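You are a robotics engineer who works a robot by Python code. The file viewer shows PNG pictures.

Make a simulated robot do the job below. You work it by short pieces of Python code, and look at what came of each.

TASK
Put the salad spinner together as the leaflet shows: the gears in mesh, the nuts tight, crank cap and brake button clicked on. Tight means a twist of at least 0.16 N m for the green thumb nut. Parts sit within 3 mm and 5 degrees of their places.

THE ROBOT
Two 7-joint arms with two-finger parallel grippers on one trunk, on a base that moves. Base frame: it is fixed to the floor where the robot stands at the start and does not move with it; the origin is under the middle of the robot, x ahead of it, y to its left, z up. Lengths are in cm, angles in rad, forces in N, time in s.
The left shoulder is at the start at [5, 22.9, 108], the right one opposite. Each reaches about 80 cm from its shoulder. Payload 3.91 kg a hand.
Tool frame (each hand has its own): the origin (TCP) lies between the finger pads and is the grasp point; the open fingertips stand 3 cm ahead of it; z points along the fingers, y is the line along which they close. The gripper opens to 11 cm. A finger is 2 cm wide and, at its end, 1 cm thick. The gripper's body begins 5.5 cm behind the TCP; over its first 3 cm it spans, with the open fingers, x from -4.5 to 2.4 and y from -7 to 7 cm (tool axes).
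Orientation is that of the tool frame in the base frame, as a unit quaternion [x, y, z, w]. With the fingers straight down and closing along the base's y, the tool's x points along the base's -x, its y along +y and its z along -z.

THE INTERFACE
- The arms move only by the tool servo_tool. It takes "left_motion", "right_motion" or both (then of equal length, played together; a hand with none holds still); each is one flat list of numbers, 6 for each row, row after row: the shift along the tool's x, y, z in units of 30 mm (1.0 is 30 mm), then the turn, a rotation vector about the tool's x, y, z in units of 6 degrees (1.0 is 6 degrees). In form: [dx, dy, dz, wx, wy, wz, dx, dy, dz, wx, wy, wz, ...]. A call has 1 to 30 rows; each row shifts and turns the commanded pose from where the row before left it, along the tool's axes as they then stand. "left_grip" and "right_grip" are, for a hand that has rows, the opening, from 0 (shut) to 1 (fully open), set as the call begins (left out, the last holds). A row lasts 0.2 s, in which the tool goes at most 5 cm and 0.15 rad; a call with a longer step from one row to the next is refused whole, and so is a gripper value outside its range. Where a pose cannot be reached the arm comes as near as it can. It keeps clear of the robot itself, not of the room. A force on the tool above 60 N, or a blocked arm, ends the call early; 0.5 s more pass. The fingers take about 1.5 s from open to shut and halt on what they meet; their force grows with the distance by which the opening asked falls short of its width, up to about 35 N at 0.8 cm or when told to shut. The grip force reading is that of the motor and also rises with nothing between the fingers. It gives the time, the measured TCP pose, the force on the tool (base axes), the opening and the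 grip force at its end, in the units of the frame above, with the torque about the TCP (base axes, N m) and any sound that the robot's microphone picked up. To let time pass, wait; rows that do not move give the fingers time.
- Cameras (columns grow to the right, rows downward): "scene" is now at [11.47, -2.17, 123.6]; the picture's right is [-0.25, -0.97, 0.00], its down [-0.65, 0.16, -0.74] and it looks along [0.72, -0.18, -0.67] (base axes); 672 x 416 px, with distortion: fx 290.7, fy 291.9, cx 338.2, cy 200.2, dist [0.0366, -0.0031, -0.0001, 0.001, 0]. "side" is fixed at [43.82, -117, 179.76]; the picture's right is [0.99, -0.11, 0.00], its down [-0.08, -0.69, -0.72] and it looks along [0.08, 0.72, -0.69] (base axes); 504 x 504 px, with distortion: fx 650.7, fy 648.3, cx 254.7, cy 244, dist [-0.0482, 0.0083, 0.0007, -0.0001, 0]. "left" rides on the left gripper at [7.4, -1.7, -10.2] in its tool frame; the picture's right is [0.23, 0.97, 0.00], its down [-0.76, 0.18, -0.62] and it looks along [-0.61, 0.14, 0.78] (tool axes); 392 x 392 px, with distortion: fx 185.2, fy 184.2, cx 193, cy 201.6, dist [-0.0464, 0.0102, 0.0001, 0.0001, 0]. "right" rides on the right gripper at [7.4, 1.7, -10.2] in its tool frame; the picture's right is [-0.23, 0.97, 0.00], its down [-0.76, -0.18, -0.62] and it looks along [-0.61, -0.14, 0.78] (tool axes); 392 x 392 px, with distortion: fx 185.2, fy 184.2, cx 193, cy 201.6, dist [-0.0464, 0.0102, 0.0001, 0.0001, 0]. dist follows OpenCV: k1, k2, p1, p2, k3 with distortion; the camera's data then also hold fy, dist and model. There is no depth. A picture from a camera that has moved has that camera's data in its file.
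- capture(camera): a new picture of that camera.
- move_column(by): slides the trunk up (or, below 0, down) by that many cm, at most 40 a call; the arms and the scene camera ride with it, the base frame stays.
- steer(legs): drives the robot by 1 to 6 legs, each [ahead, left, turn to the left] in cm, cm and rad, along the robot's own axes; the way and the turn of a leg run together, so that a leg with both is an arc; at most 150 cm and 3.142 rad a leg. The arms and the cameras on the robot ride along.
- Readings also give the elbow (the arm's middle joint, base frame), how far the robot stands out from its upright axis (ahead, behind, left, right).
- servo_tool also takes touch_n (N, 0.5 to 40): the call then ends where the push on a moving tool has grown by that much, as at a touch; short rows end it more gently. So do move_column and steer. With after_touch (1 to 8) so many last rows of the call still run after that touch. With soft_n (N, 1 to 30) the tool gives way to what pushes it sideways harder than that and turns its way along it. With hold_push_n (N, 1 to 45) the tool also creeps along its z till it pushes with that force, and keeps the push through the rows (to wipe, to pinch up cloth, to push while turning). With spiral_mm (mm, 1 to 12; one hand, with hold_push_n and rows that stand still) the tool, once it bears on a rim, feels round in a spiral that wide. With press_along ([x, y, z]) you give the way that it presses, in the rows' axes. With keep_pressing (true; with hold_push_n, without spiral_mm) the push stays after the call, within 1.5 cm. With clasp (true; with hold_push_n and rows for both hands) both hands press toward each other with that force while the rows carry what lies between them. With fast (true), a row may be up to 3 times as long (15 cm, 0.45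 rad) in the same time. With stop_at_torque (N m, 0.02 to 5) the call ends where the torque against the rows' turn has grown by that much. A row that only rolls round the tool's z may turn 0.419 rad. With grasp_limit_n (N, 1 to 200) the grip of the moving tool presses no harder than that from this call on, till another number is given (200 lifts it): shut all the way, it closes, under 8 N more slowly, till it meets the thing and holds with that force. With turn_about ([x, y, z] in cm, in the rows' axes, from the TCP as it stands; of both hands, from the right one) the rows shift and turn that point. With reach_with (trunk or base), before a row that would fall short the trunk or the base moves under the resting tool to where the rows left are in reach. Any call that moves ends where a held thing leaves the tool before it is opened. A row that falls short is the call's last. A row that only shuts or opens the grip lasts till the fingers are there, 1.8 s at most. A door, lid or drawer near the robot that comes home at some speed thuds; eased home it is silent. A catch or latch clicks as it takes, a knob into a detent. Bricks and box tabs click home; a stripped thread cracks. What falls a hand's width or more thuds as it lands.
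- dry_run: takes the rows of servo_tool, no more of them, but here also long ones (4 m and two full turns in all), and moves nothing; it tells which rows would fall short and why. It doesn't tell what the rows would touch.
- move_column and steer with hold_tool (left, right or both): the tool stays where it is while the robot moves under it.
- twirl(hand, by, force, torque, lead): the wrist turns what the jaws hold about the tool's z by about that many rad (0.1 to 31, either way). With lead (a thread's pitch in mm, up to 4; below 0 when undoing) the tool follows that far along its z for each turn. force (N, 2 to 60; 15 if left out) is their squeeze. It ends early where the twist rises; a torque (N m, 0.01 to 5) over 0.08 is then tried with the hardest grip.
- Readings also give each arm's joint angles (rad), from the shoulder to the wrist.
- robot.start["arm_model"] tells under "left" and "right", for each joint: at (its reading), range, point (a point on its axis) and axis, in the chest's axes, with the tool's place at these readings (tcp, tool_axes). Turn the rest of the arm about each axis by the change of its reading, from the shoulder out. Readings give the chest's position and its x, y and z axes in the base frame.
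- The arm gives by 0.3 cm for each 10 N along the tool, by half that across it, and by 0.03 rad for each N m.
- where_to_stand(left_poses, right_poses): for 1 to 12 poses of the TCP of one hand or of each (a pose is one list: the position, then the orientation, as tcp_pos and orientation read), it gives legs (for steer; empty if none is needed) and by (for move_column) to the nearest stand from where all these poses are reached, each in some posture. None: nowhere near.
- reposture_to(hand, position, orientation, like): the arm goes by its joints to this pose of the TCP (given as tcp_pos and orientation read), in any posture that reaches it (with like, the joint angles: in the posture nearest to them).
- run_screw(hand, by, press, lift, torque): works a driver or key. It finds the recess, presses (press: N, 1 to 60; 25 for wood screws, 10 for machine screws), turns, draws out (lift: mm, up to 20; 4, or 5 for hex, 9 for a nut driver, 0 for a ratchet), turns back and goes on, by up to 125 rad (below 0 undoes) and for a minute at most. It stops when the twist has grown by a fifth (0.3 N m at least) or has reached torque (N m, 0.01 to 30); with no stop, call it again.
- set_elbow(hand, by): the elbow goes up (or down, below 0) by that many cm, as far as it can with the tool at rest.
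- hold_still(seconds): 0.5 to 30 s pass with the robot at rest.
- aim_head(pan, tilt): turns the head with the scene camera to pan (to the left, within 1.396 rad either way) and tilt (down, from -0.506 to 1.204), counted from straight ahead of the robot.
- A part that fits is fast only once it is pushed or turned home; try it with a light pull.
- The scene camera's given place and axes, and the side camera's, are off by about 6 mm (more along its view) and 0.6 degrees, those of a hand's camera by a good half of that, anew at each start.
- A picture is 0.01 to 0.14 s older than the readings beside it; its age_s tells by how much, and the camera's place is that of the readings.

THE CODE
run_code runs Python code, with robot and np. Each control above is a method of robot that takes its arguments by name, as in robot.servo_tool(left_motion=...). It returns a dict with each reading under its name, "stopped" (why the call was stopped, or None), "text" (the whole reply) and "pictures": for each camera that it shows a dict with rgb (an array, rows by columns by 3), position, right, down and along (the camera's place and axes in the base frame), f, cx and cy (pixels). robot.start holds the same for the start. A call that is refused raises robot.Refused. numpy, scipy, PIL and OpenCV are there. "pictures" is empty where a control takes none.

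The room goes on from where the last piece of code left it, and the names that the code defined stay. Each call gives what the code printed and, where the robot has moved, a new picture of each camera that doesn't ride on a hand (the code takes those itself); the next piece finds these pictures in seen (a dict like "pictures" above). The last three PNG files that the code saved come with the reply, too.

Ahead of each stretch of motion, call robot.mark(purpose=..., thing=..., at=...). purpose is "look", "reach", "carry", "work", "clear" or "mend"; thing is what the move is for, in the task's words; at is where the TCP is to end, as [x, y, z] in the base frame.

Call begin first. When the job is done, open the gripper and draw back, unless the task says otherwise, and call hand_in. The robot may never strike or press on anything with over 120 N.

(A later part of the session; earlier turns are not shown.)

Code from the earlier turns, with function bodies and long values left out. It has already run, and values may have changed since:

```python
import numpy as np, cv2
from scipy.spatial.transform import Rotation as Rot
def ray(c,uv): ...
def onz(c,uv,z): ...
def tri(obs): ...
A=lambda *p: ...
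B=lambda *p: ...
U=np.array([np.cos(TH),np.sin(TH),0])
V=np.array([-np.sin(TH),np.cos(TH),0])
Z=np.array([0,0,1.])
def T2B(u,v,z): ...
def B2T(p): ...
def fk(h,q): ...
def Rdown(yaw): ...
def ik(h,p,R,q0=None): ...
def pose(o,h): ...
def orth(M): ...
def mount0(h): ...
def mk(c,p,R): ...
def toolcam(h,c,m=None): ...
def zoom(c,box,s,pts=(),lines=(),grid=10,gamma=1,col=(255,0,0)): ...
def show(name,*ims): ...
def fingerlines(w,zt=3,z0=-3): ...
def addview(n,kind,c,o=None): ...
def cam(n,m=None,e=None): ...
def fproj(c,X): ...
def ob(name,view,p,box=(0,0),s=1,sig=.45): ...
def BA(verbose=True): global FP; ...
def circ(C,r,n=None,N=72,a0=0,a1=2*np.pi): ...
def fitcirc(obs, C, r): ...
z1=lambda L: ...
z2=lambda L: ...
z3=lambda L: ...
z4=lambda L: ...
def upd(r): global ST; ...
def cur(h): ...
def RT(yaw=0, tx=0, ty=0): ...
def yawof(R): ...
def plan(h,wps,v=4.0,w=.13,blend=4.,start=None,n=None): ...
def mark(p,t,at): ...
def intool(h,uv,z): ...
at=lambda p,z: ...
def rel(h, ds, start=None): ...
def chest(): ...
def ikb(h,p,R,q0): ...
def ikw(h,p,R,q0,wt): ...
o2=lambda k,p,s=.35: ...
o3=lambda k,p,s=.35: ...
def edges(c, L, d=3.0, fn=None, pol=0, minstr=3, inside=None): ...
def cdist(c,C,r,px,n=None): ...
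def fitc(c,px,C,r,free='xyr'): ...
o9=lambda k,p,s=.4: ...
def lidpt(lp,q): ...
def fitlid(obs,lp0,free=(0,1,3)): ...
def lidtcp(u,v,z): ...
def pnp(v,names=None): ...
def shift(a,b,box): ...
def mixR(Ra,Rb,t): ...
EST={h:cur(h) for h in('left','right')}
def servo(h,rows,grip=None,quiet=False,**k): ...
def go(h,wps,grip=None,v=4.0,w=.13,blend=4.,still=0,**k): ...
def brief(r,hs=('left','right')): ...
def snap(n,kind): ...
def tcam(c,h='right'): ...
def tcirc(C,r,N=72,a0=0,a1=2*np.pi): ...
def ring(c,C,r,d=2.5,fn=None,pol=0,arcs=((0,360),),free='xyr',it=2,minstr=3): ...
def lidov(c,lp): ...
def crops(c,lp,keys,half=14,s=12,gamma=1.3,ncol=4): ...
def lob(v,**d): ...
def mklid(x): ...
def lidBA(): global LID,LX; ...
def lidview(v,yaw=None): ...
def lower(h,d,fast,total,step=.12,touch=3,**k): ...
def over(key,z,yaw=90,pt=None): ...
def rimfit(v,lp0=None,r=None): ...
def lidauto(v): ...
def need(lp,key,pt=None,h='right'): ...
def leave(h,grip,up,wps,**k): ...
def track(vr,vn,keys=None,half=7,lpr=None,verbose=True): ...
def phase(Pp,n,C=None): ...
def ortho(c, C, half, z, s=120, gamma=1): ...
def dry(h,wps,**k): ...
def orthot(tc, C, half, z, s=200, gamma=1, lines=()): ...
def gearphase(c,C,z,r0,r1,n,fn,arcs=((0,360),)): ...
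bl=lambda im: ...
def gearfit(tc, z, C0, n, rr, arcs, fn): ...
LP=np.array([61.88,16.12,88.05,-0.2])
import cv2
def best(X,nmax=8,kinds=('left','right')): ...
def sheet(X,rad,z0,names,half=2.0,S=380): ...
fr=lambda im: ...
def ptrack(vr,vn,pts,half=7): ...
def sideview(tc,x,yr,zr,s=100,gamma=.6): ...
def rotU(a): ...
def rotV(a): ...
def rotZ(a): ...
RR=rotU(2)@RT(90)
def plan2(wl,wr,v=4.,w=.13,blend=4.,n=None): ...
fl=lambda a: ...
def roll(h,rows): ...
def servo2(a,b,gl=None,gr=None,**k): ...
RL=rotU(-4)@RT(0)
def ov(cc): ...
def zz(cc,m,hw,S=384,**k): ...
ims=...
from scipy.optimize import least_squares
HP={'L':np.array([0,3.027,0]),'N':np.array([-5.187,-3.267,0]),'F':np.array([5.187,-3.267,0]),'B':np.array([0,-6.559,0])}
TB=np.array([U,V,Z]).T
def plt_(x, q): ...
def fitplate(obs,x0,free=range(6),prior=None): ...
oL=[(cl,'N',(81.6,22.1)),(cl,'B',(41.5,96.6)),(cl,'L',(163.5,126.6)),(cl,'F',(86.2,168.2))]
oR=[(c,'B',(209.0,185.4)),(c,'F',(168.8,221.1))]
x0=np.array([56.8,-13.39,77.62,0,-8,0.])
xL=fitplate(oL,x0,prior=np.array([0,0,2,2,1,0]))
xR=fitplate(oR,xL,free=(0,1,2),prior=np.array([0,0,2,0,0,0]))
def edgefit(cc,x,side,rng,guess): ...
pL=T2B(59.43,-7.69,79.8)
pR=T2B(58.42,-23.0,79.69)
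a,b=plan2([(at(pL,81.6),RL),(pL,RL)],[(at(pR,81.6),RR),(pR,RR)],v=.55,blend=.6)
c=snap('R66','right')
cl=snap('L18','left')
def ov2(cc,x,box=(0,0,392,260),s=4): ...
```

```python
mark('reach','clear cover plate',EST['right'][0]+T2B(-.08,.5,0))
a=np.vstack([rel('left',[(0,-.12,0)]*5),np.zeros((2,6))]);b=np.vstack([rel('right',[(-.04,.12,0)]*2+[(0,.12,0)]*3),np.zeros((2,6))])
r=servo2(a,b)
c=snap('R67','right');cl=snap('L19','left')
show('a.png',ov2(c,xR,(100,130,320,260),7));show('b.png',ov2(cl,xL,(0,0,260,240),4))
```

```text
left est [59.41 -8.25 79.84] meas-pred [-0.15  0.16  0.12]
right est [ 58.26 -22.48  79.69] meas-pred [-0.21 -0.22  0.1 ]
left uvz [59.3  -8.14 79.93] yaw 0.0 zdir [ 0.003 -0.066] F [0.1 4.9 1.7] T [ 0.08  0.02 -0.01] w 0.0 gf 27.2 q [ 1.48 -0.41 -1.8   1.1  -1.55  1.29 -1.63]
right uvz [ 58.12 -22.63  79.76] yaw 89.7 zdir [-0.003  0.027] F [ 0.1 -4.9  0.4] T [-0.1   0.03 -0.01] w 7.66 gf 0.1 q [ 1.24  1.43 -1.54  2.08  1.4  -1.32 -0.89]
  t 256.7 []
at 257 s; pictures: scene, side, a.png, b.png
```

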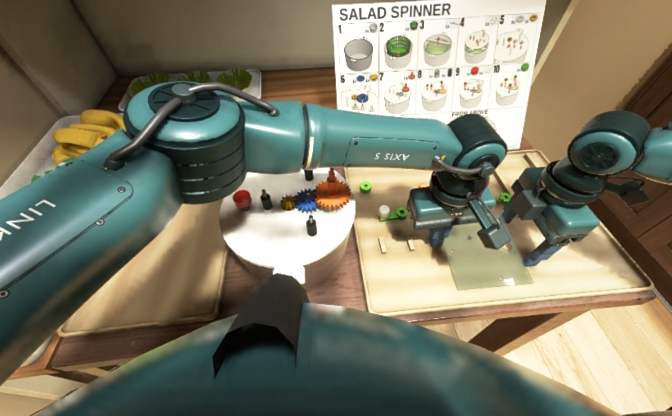

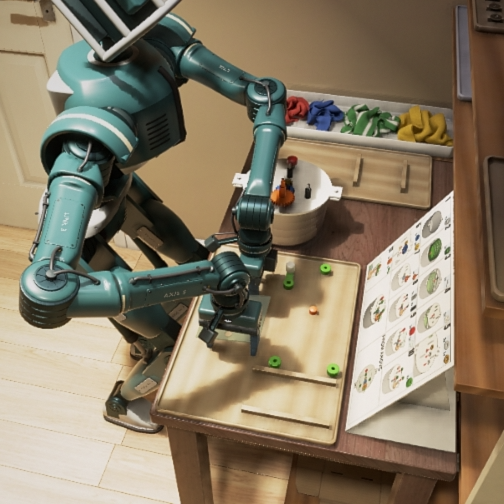

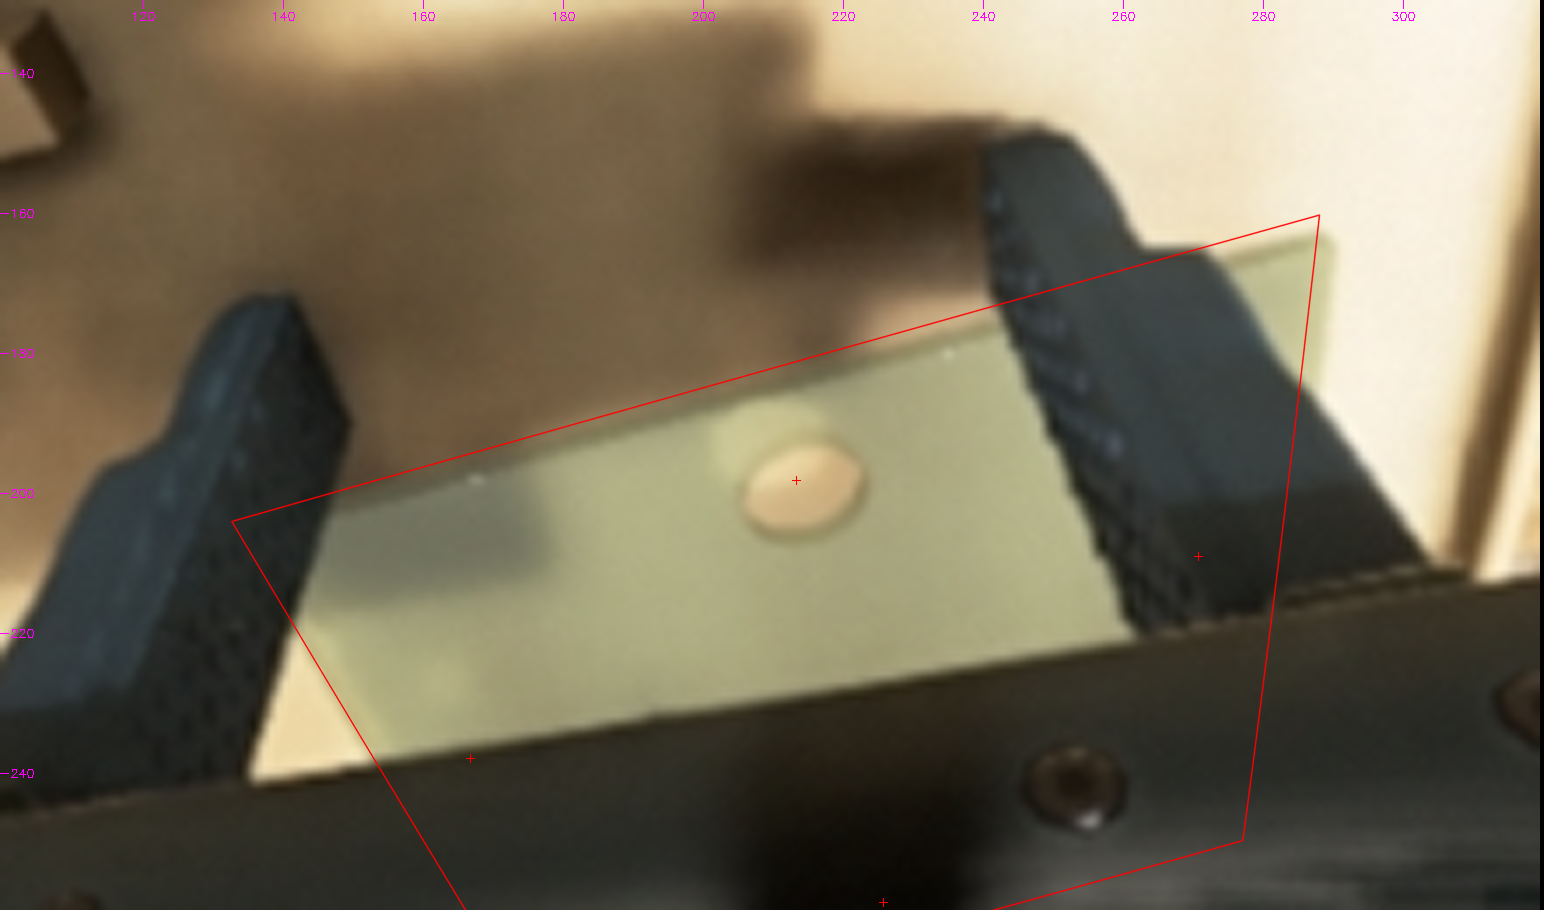

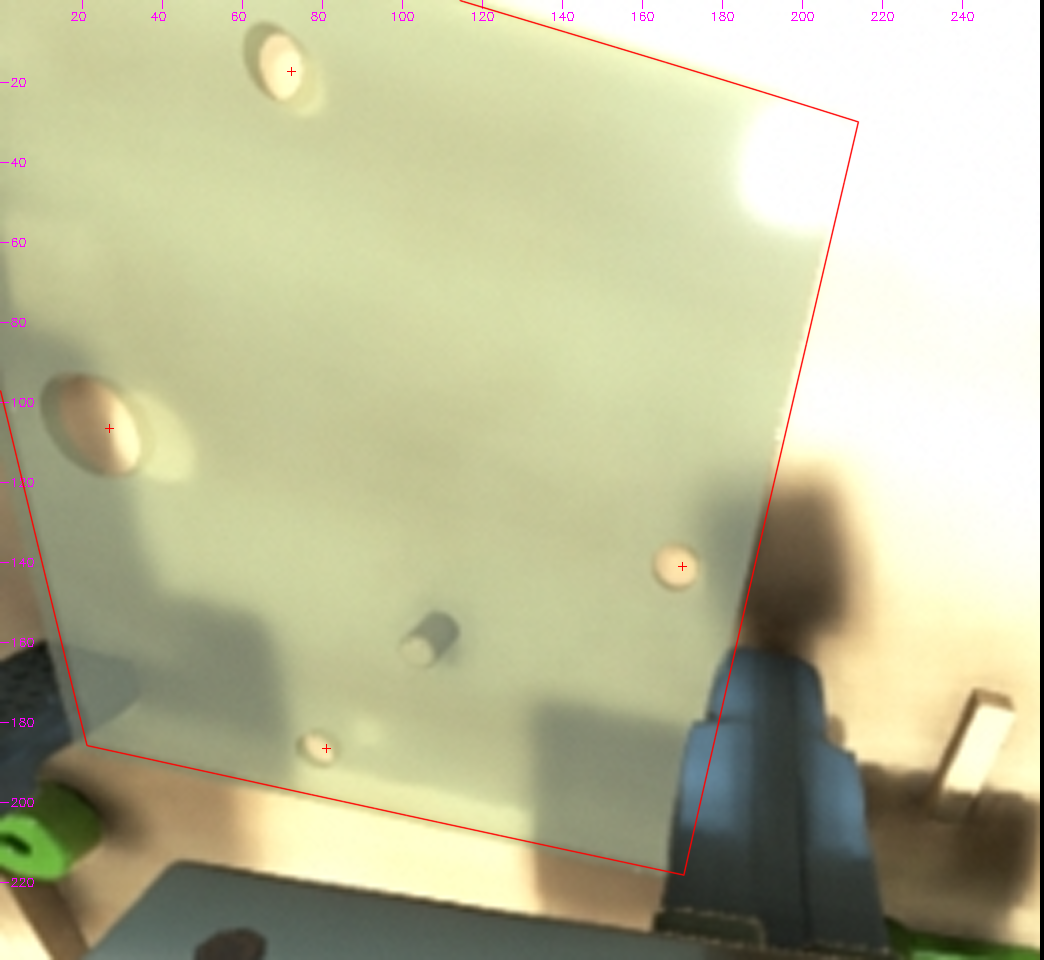

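```python
mark('carry','clear cover plate',T2B(63.2,6.7,92.5))
ds=[(0,0,0)]*5+[(0,0,.2),(0,0,.4),(0,0,.5),(0,0,.5),(0,0,.4)]
a=rel('left',ds);b=rel('right',ds)
r=servo2(a,b,clasp=True,hold_push_n=20)
c=snap('R68','right');cl=snap('L20','left')
x1=xL+[0,0,2,0,0,0];x2=xR+[0,0,2,0,0,0]
show('a.png',ov2(c,x2,(100,130,320,260),7));show('b.png',ov2(cl,x1,(0,0,260,240),4))
```

```text
left est [59.42 -8.27 79.86] meas-pred [ 0.01 -0.02 -1.98]
right est [ 58.24 -22.72  79.76] meas-pred [-0.02 -0.23 -1.93]
left uvz [59.42 -8.27 79.86] yaw 0.0 zdir [ 0.    -0.051] F [-0.  17.5  3.6] T [0.32 0.09 0.  ] w 0.0 gf 27.0 q [ 1.48 -0.42 -1.8   1.07 -1.54  1.31 -1.64]
right uvz [ 58.24 -22.72  79.76] yaw 89.2 zdir [-0.005  0.014] F [ -1.2 -19.3   1.4] T [-0.37  0.03 -0.05] w 7.66 gf 0.3 q [ 1.24  1.42 -1.54  2.09  1.39 -1.34 -0.87]
  t 257.6 ['left hand out of reach, approached as far as the arm can: row 3 (row 3: joint 2 at its end (1 is at the shoulder); short by 0.0 cm and 0.0 rad)']
at 258 s; pictures: scene, side, a.png, b.png
```

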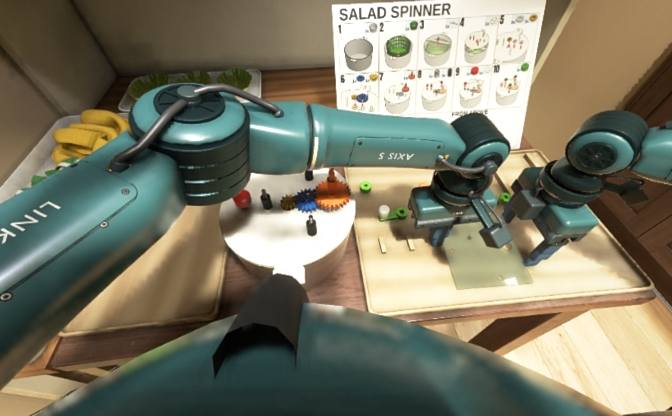

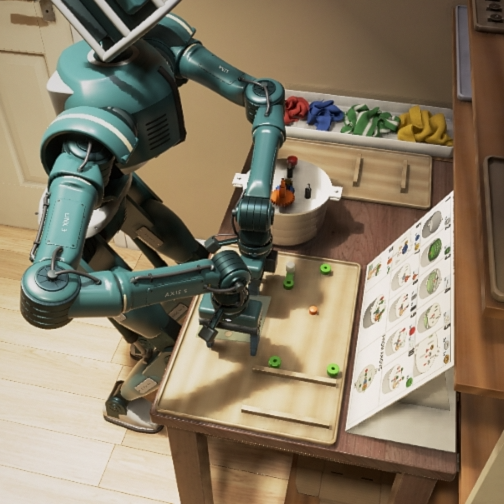

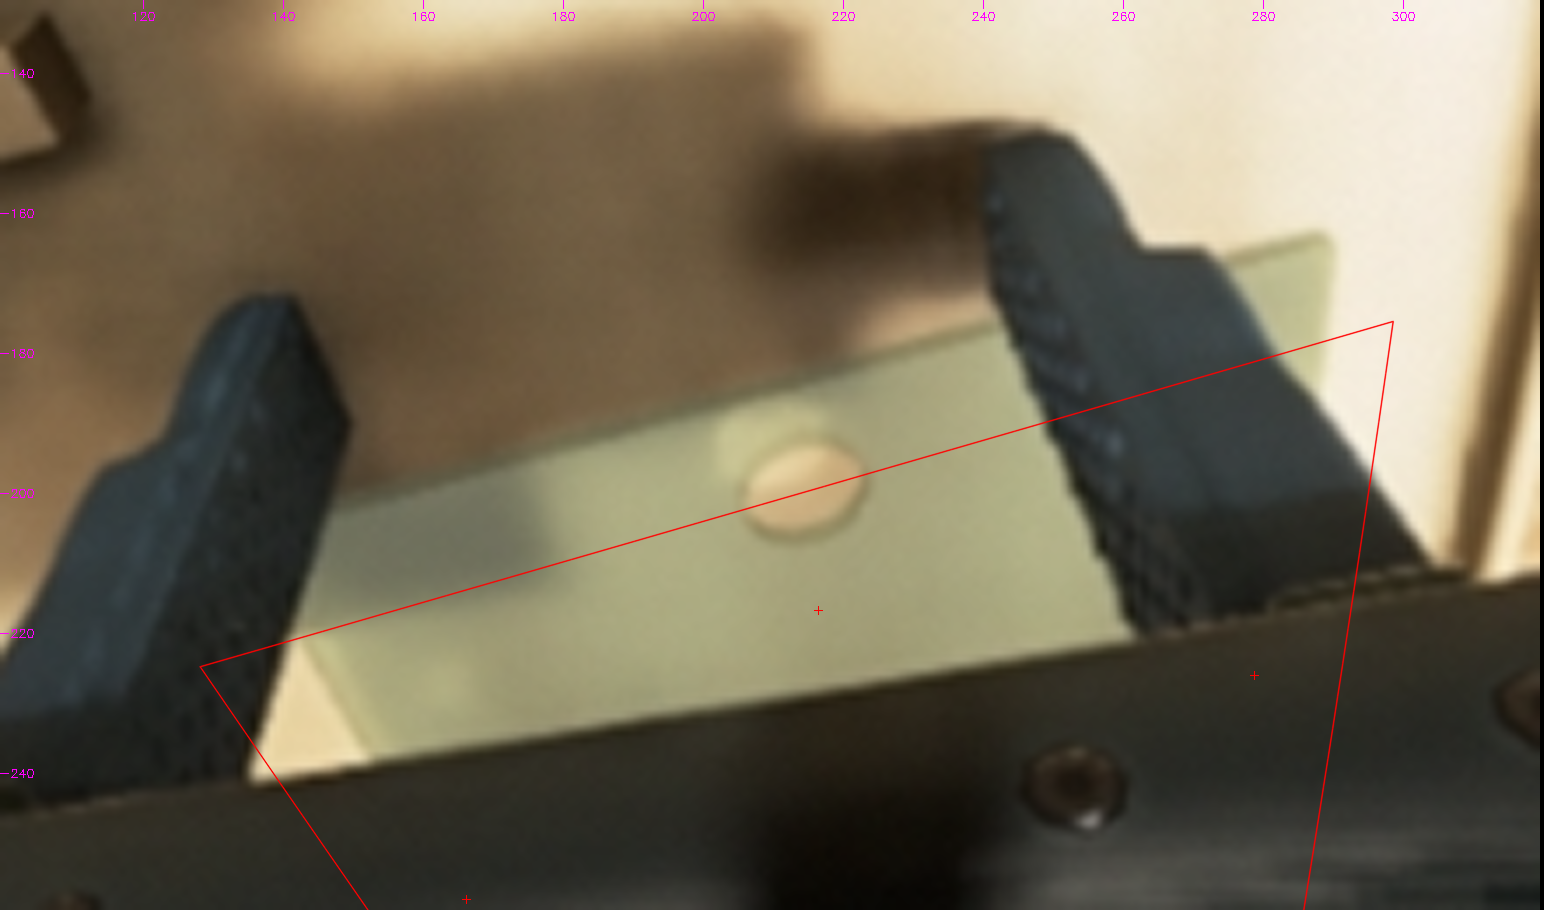

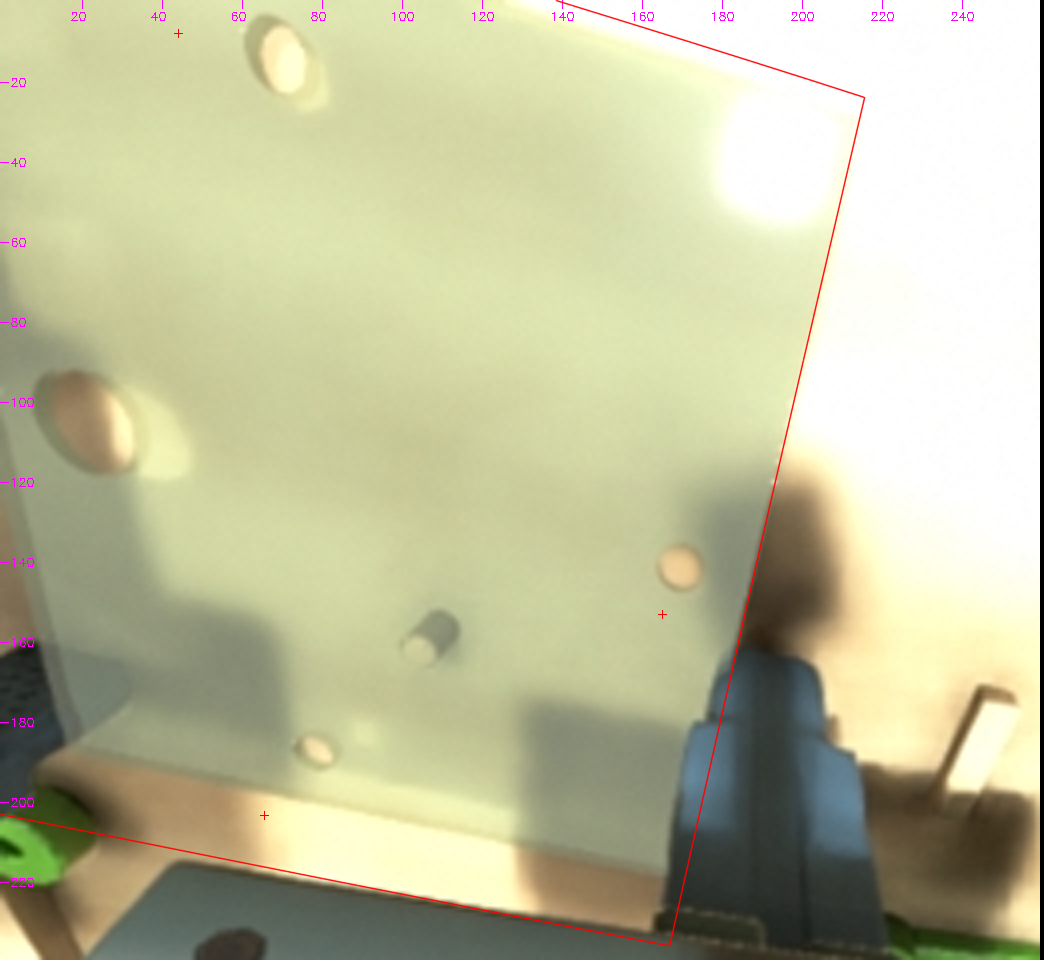

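```python
print(robot.start['arm_model']['left'] if False else [ (j['range']) for j in robot.start['arm_model']['left']['joints']] if 'joints' in robot.start['arm_model']['left'] else robot.start['arm_model']['left'].keys())
ds=[(0,.2,.2),(0,.3,.4),(0,.3,.5),(0,.3,.5),(0,.2,.4)]
a=rel('left',ds);b=rel('right',ds)
print(robot.dry_run(left_motion=fl(a),right_motion=fl(b))['text'])
print(r['text'])
```

```text
dict_keys(['at', 'range', 'point', 'axis', 'slides', 'tcp', 'tool_axes'])
every row is in reach
time: 257.6
left_tcp_pos: [53.75, -26.65, 79.86]
left_orientation: [0.16, 0.987, -0.025, -0.004]
left_wrist_force: [5.5, 16.6, 3.6]
left_torque: [0.33, -0.02, 0.0]
left_grip_width: 0.0
left_gripper_force: 27.0
left_joint angles: [1.48, -0.424, -1.805, 1.072, -1.545, 1.309, -1.644]
left_elbow: [59.37, 3.01, 105.07]
left hand out of reach, approached as far as the arm can: row 3 (row 3: joint 2 at its end (1 is at the shoulder); short by 0.0 cm and 0.0 rad)
right_tcp_pos: [48.06, -39.98, 79.76]
right_orientation: [-0.579, 0.815, 0.006, 0.004]
right_wrist_force: [-7.2, -17.9, 1.4]
right_torque: [-0.34, 0.15, -0.05]
right_grip_width: 7.66
right_gripper_force: 0.3
right_joint angles: [1.244, 1.421, -1.543, 2.087, 1.391, -1.335, -0.866]
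right_elbow: [20.15, -48.83, 106.04]
left joints allow a turn about the tool's z of: [1.222, -4.538]
right joints allow a turn about the tool's z of: [3.84, -2.094]
trunk travel left (down, up): [-30.0, 20.3]
robot x, y, heading: [26.33, 5.32, -0.321]
stands out: [40.8, 29.5, 29.6, 59.5]
chest position: [26.17, 5.22, 108.03]
chest axes: [[0.9499, -0.3125, 0.0005], [0.3125, 0.9499, -0.0001], [-0.0004, 0.0002, 1.0]]
head pan, tilt: [-0.119, 0.878]
at 258 s; pictures: scene, side
```

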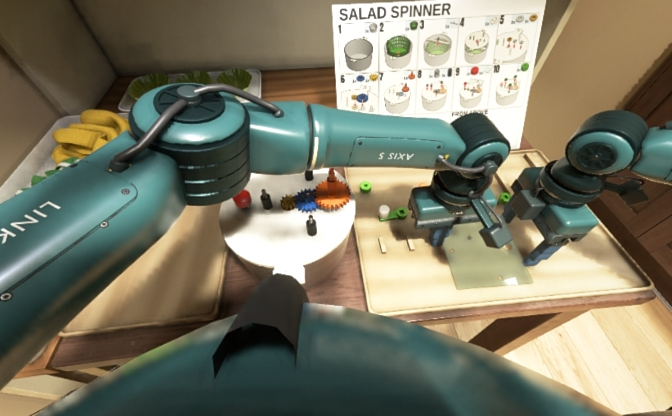

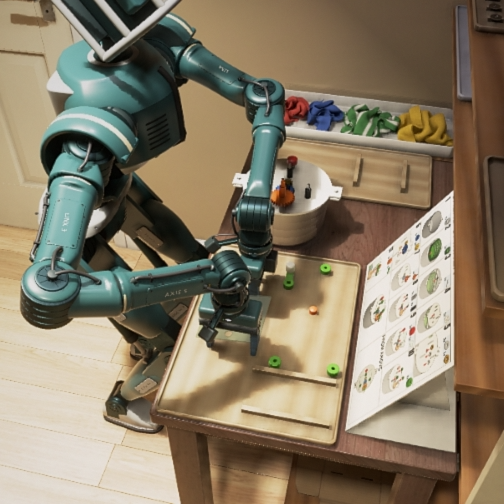

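```python
print(np.round(robot.start['arm_model']['left']['range'],2).tolist())
mark('carry','clear cover plate',T2B(63.2,6.7,92.5))
r=servo2(a,b,clasp=True,hold_push_n=20)
c=snap('R69','right');cl=snap('L21','left')
x1=xL+[0,1.3,2,0,0,0];x2=xR+[0,1.3,2,0,0,0]
show('a.png',ov2(c,x2,(100,130,320,260),7));show('b.png',ov2(cl,x1,(0,0,260,240),4))
```

```text
[[-1.15, 2.97], [-0.4, 2.57], [-2.57, 2.57], [0.03, 2.51], [-2.86, 2.86], [-2.01, 2.01], [-3.0, 3.0]]
left est [59.7 -6.9 81.6] meas-pred [ 0.28  0.07 -0.26]
right est [ 58.34 -21.    81.58] meas-pred [ 0.1   0.42 -0.18]
left uvz [59.7 -6.9 81.6] yaw 0.2 zdir [ 0.005 -0.044] F [ 0.8 19.4 -0.2] T [ 0.41 -0.01 -0.02] w 0.0 gf 26.9 q [ 1.52 -0.37 -1.78  1.16 -1.53  1.33 -1.61]
right uvz [ 58.34 -21.    81.58] yaw 89.0 zdir [-0.003  0.01 ] F [ -0.7 -19.1  -0.1] T [-0.38 -0.01 -0.11] w 7.66 gf 0.2 q [ 1.27  1.4  -1.51  2.13  1.42 -1.4  -0.82]
  t 259.0 []
at 259 s; pictures: scene, side, a.png, b.png
```

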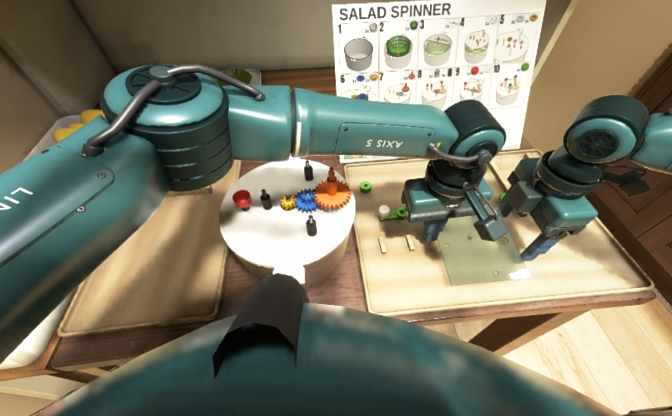

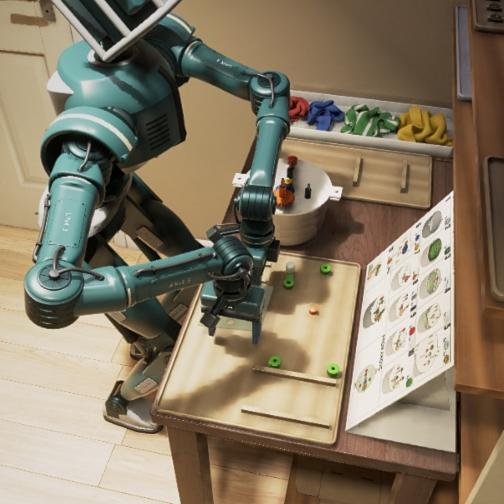

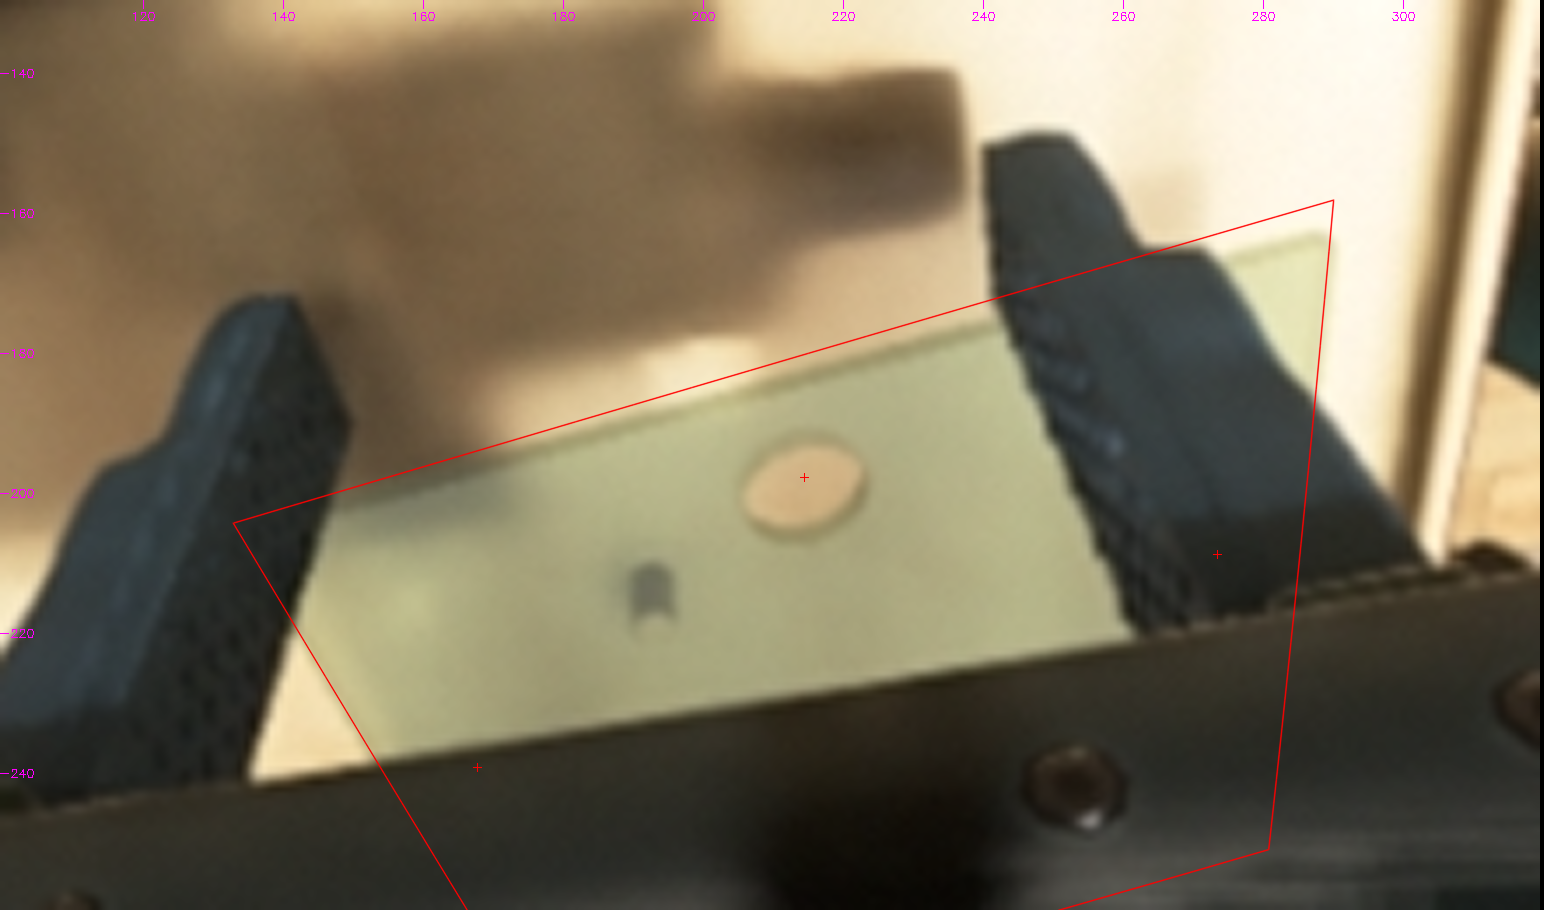

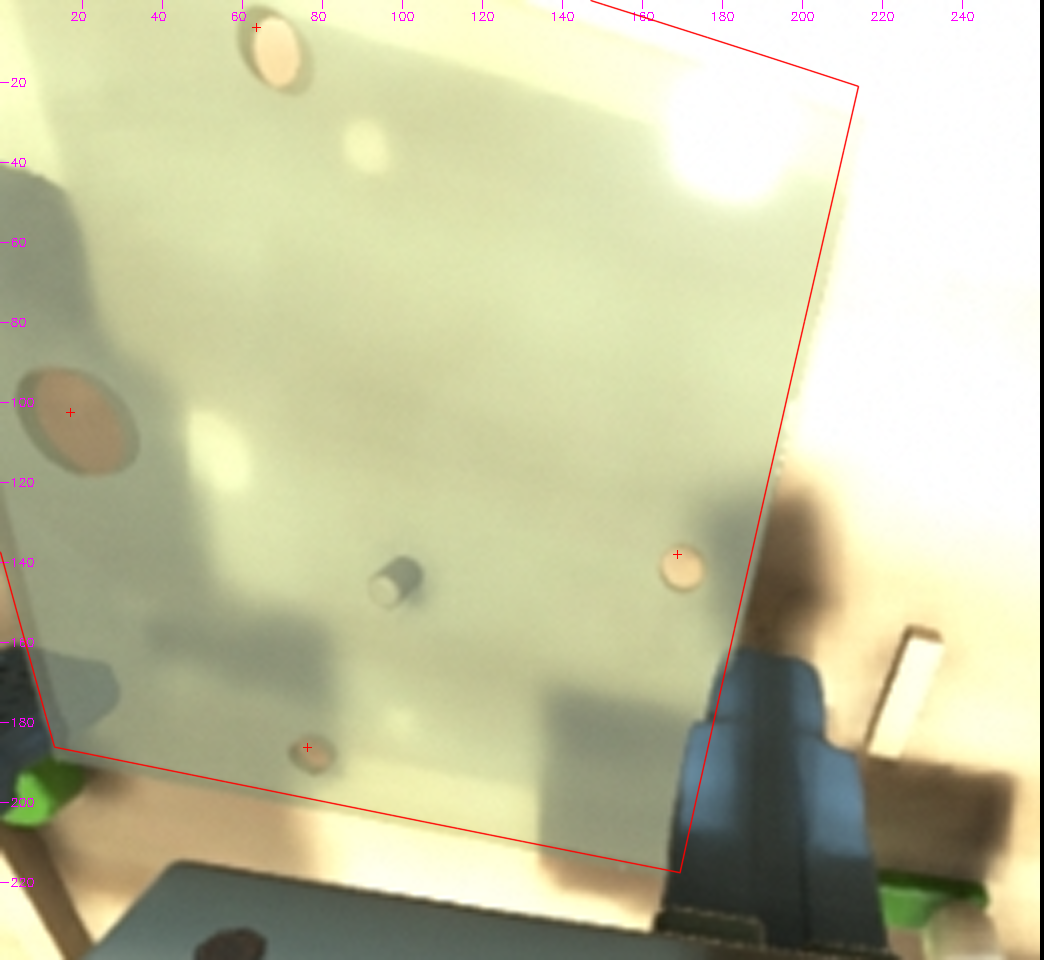

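```python
def holefit(cc,x,k,r,fn=None):
    # centre of the see-through opening, by edge points about the predicted rim
    m=fproj(cc,plt_(x,HP[k]));a=np.linspace(0,2*np.pi,40);L=fproj(cc,plt_(x,HP[k]+r*np.c_[np.cos(a),np.sin(a),0*a]))
    return m,L
ims=[zz(cl,(69,12),16,gamma=2),zz(cl,(19,105),18,gamma=2),zz(cl,(170,141),8,gamma=2),zz(cl,(77,188),8,gamma=2),zz(c,(214,199),12,gamma=2)]
show('a.png',*[cv2.resize(i,(320,320)) for i in ims])
```

```text
at 259 s; pictures: a.png
```

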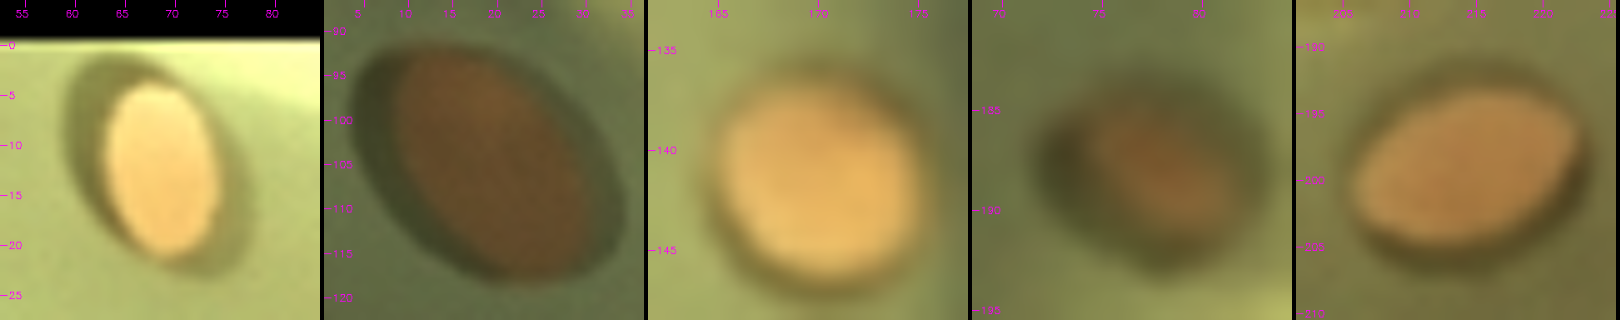

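```python
oL=[(cl,'N',(68.7,12.4)),(cl,'B',(19.2,105.2)),(cl,'L',(170.1,141.2)),(cl,'F',(77.7,188.0))]
xP=fitplate(oL,x1)
xPr=fitplate([(c,'B',(214.3,199.0))],xP,free=(0,1))
def xpose(x): return TB@x[:3],TB@Rot.from_rotvec(np.radians(x[3:6])).as_matrix()
def rigid(x,wps,v=1.7,w=.05,blend=4.,n=None):
    # rows for both hands that move the plate (pose x) through the plate poses wps
    P,Q=xpose(x);rows=plan('right',[xpose(np.array(y,float)) for y in wps],v,w,blend,start=(P,Q),n=n)
    relp={h:(Q.T@(EST[h][0]-P),Q.T@EST[h][1]) for h in EST};out={h:[] for h in EST};tr=[]
    for rw in rows:
        P2=P+Q@rw[:3]*3;Q2=Q@Rot.from_rotvec(np.radians(6)*rw[3:]).as_matrix()
        for h in out:
            t,Rr=relp[h];Ra=Q@Rr;Rb=Q2@Rr;out[h].append(np.r_[Ra.T@(P2+Q2@t-P-Q@t)/3,Rot.from_matrix(Ra.T@Rb).as_rotvec()/np.radians(6)])
        P,Q=P2,Q2;tr.append(B2T(P))
    return np.array(out['left']),np.array(out['right']),np.array(tr)
wps=[(58,-9.5,90,0,-2,-.5),(61.85,-1.5,97,0,0,-.3),(61.85,16.1,97,0,0,-.3),(61.85,16.1,95.7,0,0,-.3)]
a,b,tr=rigid(xP,wps,v=1.7,blend=4);print(len(a));print(tr.round(1))
print(robot.dry_run(left_motion=fl(a),right_motion=fl(b))['text'])
```

```text
plate [ 57.07 -11.98  79.41  -1.5   -8.3   -1.06] res [-0.   0.1  0.  -0.1  0.1 -0.  -0.   0. ]
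plate [ 57.17 -11.98  79.41  -1.5   -8.3   -1.06] res [0. 0.]
25
[[ 57.1 -11.8  80.2]
 [ 57.3 -11.4  81.9]
 [ 57.4 -11.   83.5]
 [ 57.6 -10.6  85.1]
 [ 57.7 -10.3  86.7]
 [ 58.   -9.7  88.3]
 [ 58.3  -8.9  89.8]
 [ 58.7  -8.   91.1]
 [ 59.2  -6.9  92.3]
 [ 59.8  -5.7  93.3]
 [ 60.4  -4.5  94.3]
 [ 60.9  -3.3  95.3]
 [ 61.4  -1.9  96.1]
 [ 61.7  -0.3  96.7]
 [ 61.8   1.3  96.9]
 [ 61.8   3.   97. ]
 [ 61.8   4.7  97. ]
 [ 61.8   6.4  97. ]
 [ 61.8   8.   97. ]
 [ 61.8   9.7  97. ]
 [ 61.8  11.4  97. ]
 [ 61.8  13.1  97. ]
 [ 61.8  14.7  96.9]
 [ 61.8  16.1  96.4]
 [ 61.8  16.1  95.7]]
every row is in reach
at 259 s; pictures: scene, side
```

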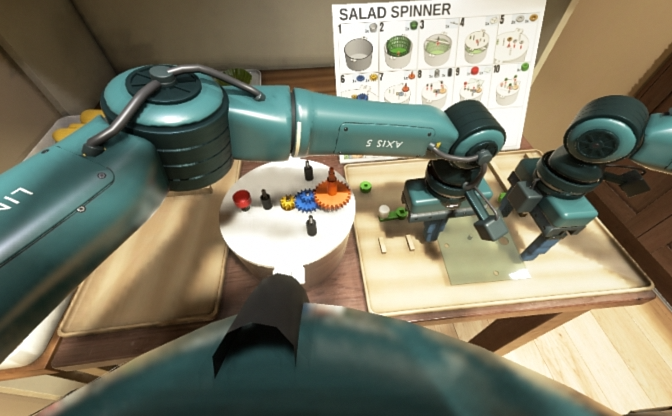

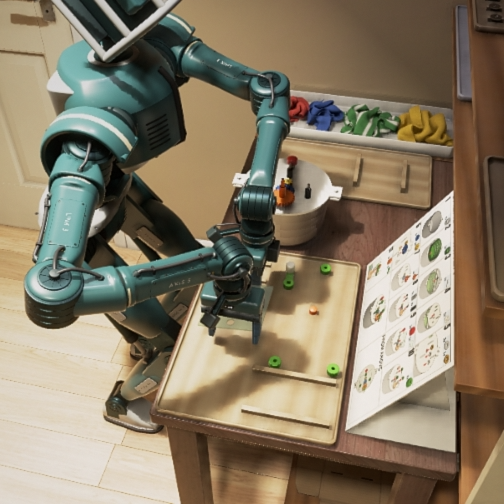

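```python
mark('carry','clear cover plate',T2B(63.5,6.8,92.5))
r=servo2(a,b,clasp=True,hold_push_n=20)
c=snap('R70','right');cl=snap('L22','left')
x1=np.array(wps[-1],float)
def ov3(cc,x,box,s):
    im=ov2(cc,x,box,s)
    for k in('postLtip','postNtip','postFtip'):
        m=fproj(cc,lidpt(LP,k));cv2.drawMarker(im,(int((m[0]-box[0]+.5)*s),int((m[1]-box[1]+.5)*s)),(0,0,255),cv2.MARKER_CROSS,9,1)
    m=fproj(cc,at(lidpt(LP,'pinO'),94.7));cv2.drawMarker(im,(int((m[0]-box[0]+.5)*s),int((m[1]-box[1]+.5)*s)),(0,0,255),cv2.MARKER_CROSS,9,1)
    return im
show('a.png',ov3(c,x1,(80,100,340,260),6));show('b.png',ov3(cl,x1,(0,0,260,240),5))
```

```text
left est [64.19 18.62 97.24] meas-pred [-0.52 -2.54 -0.39]
right est [63.3   9.51 98.05] meas-pred [-0.22  2.46  0.63]
left uvz [64.19 18.62 97.24] yaw 0.4 zdir [-0.141 -0.062] F [-0.9  7.6  2.7] T [-0.67 -0.02 -0.08] w 0.0 gf 27.1 q [ 1.7   0.44 -1.48  1.72 -1.28  1.68 -1.83]
right uvz [63.3   9.51 98.05] yaw 90.0 zdir [-0.151  0.064] F [ 2.1 -7.9 -2.6] T [ 0.35  0.04 -0.11] w 7.66 gf 0.0 q [ 1.59  0.39 -1.31  1.72  1.79 -1.8  -0.19]
  t 264.5 []
at 265 s; pictures: scene, side, a.png, b.png
```

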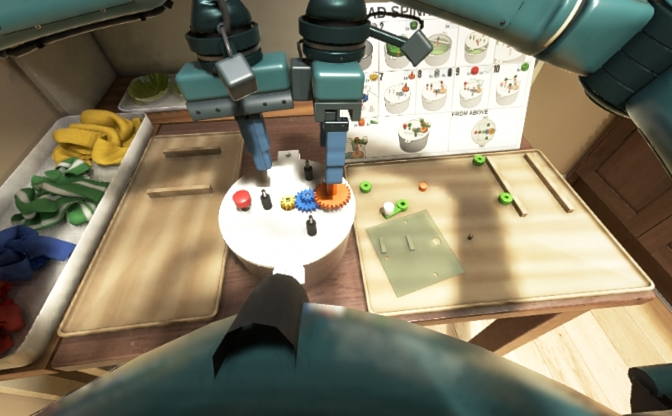

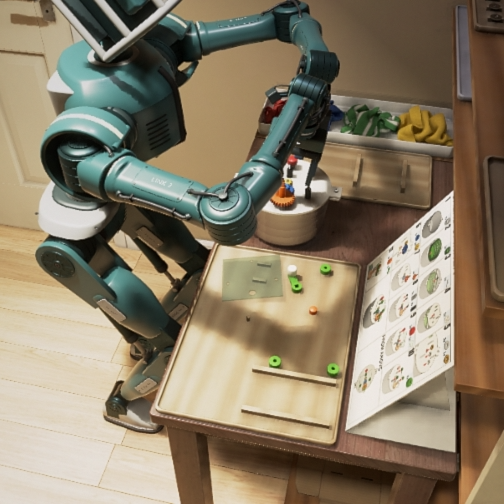

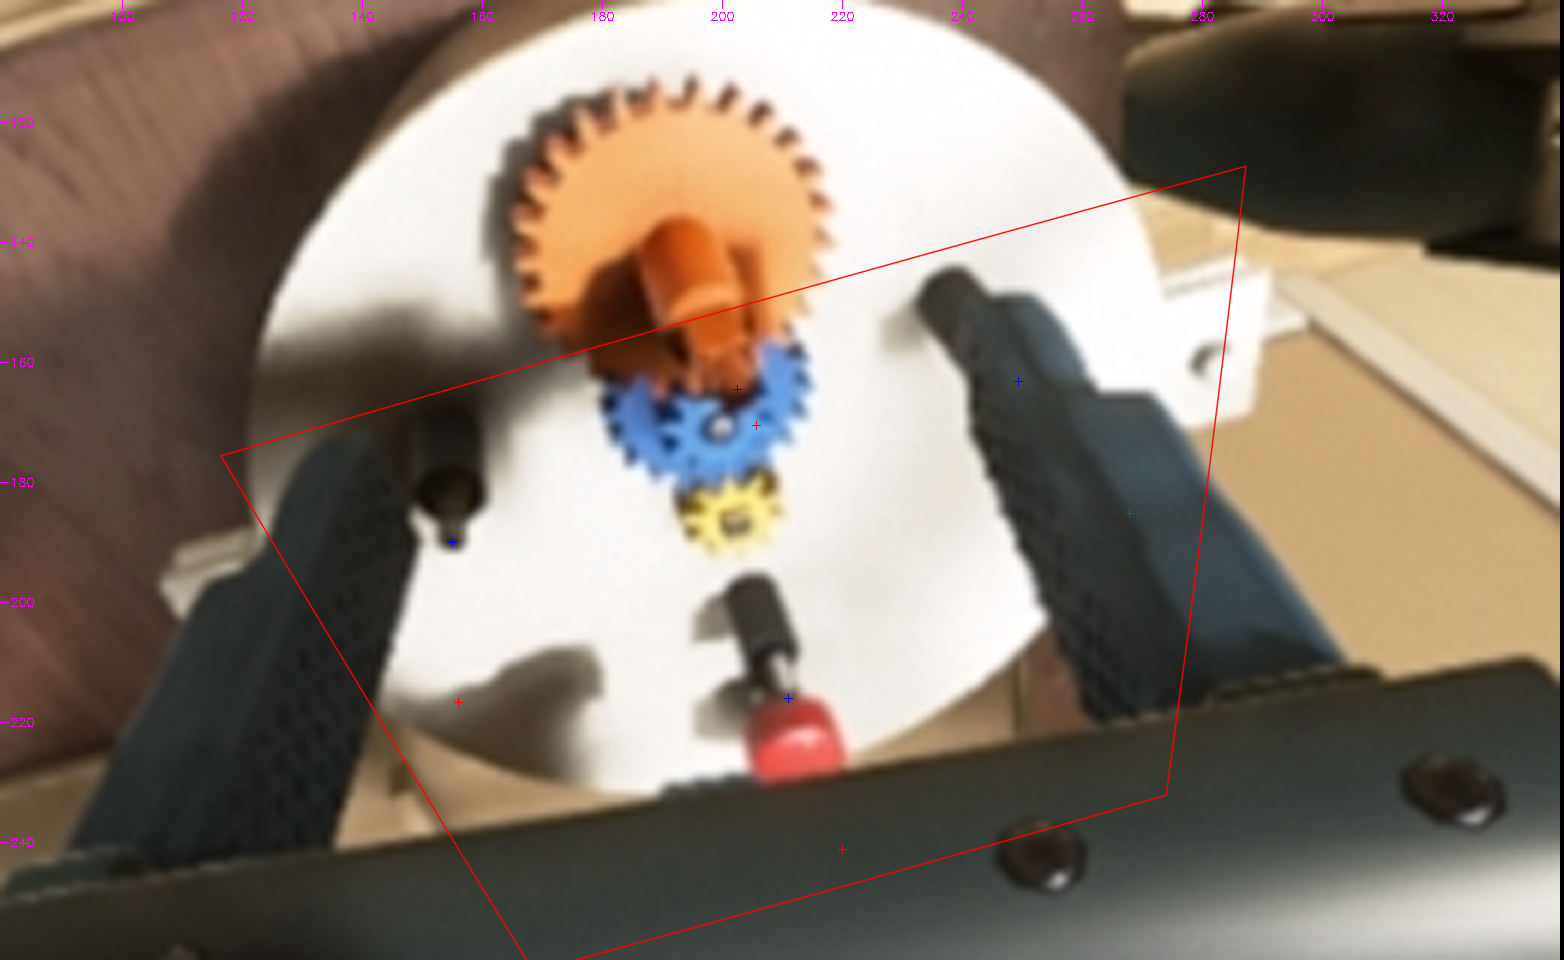

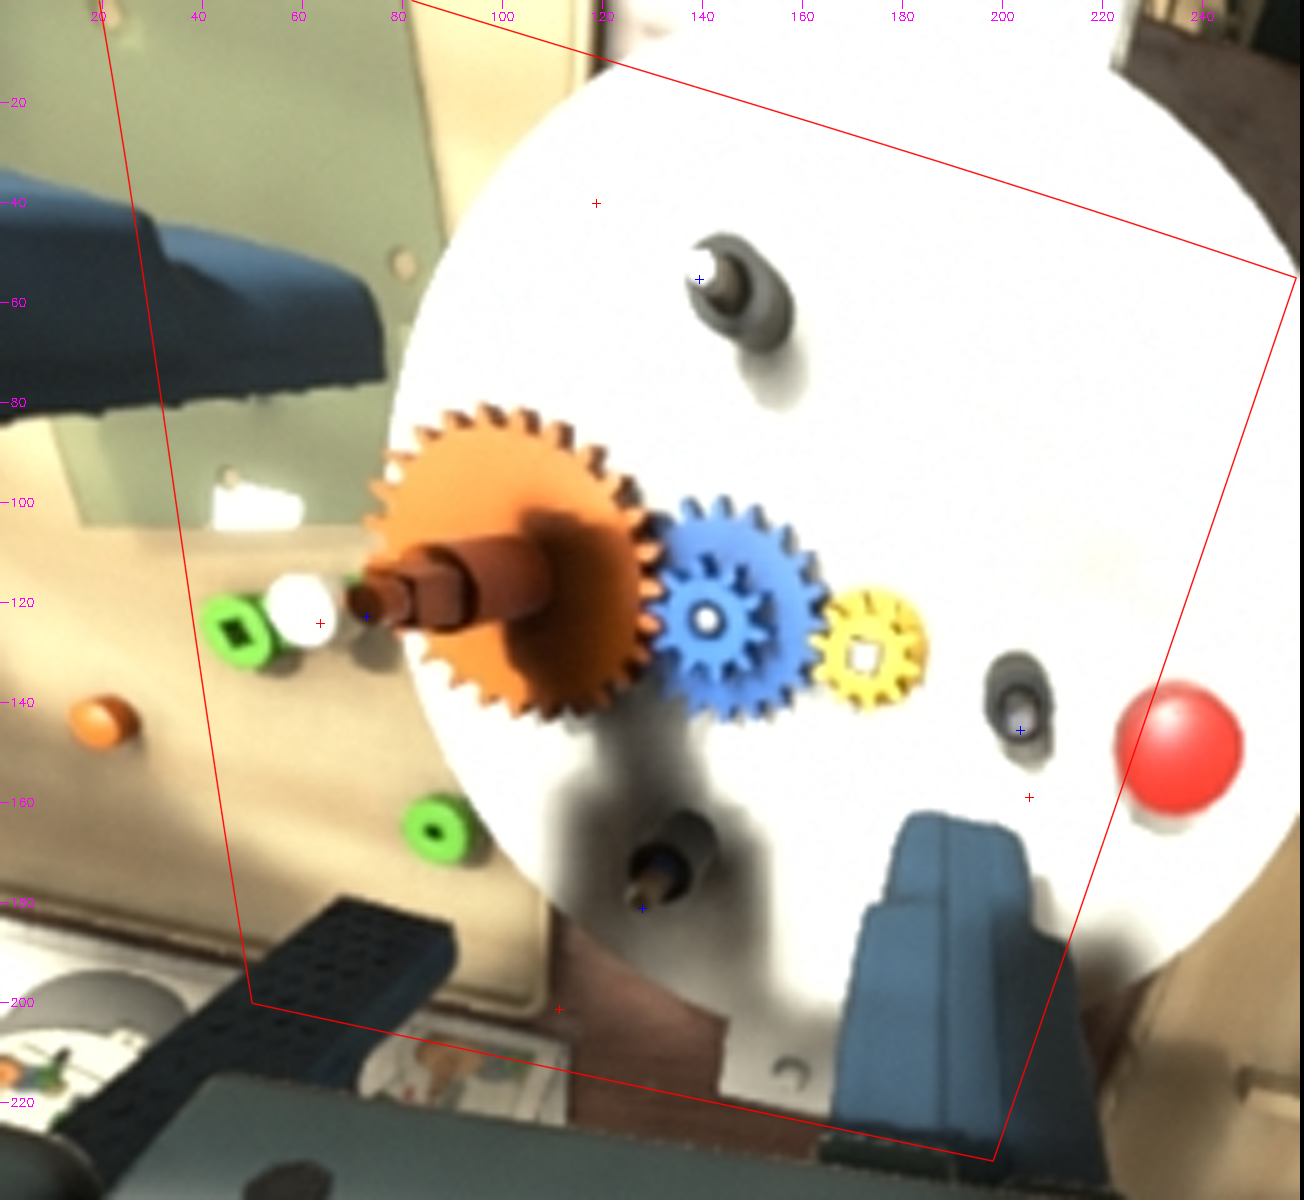

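```python
print(r['text'])
s=snap('S19','scene');d=snap('D7','side')
show('a.png',zoom(s,(345,170,485,310),6,grid=10),zoom(d,(200,235,330,325),6,grid=10))
show('b.png',cv2.resize(c['rgb'],None,fx=2,fy=2,interpolation=cv2.INTER_CUBIC),cv2.resize(cl['rgb'],None,fx=2,fy=2,interpolation=cv2.INTER_CUBIC))
```

```text
time: 264.5
left_tcp_pos: [66.78, -2.65, 97.24]
left_orientation: [0.154, 0.985, -0.019, -0.075]
left_wrist_force: [1.6, 7.5, 2.7]
left_torque: [-0.64, 0.19, -0.08]
left_grip_width: 0.0
left_gripper_force: 27.1
left_joint angles: [1.698, 0.445, -1.475, 1.717, -1.281, 1.681, -1.826]
left_elbow: [69.06, 27.56, 111.72]
right_tcp_pos: [63.06, -11.01, 98.05]
right_orientation: [-0.584, 0.807, 0.08, -0.018]
right_wrist_force: [-0.5, -8.2, -2.6]
right_torque: [0.35, -0.07, -0.11]
right_grip_width: 7.66
right_gripper_force: 0.0
right_joint angles: [1.587, 0.391, -1.314, 1.721, 1.792, -1.796, -0.192]
right_elbow: [48.21, -36.8, 108.85]
left joints allow a turn about the tool's z of: [1.222, -5.411]
right joints allow a turn about the tool's z of: [2.443, -2.618]
trunk travel left (down, up): [-30.0, 20.3]
robot x, y, heading: [26.34, 5.32, -0.321]
stands out: [48.4, 29.5, 40.3, 39.1]
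chest position: [26.2, 5.2, 108.03]
chest axes: [[0.9499, -0.3125, 0.0001], [0.3125, 0.9499, 0.0], [-0.0001, 0.0, 1.0]]
head pan, tilt: [-0.119, 0.878]
at 265 s; pictures: a.png, b.png
```

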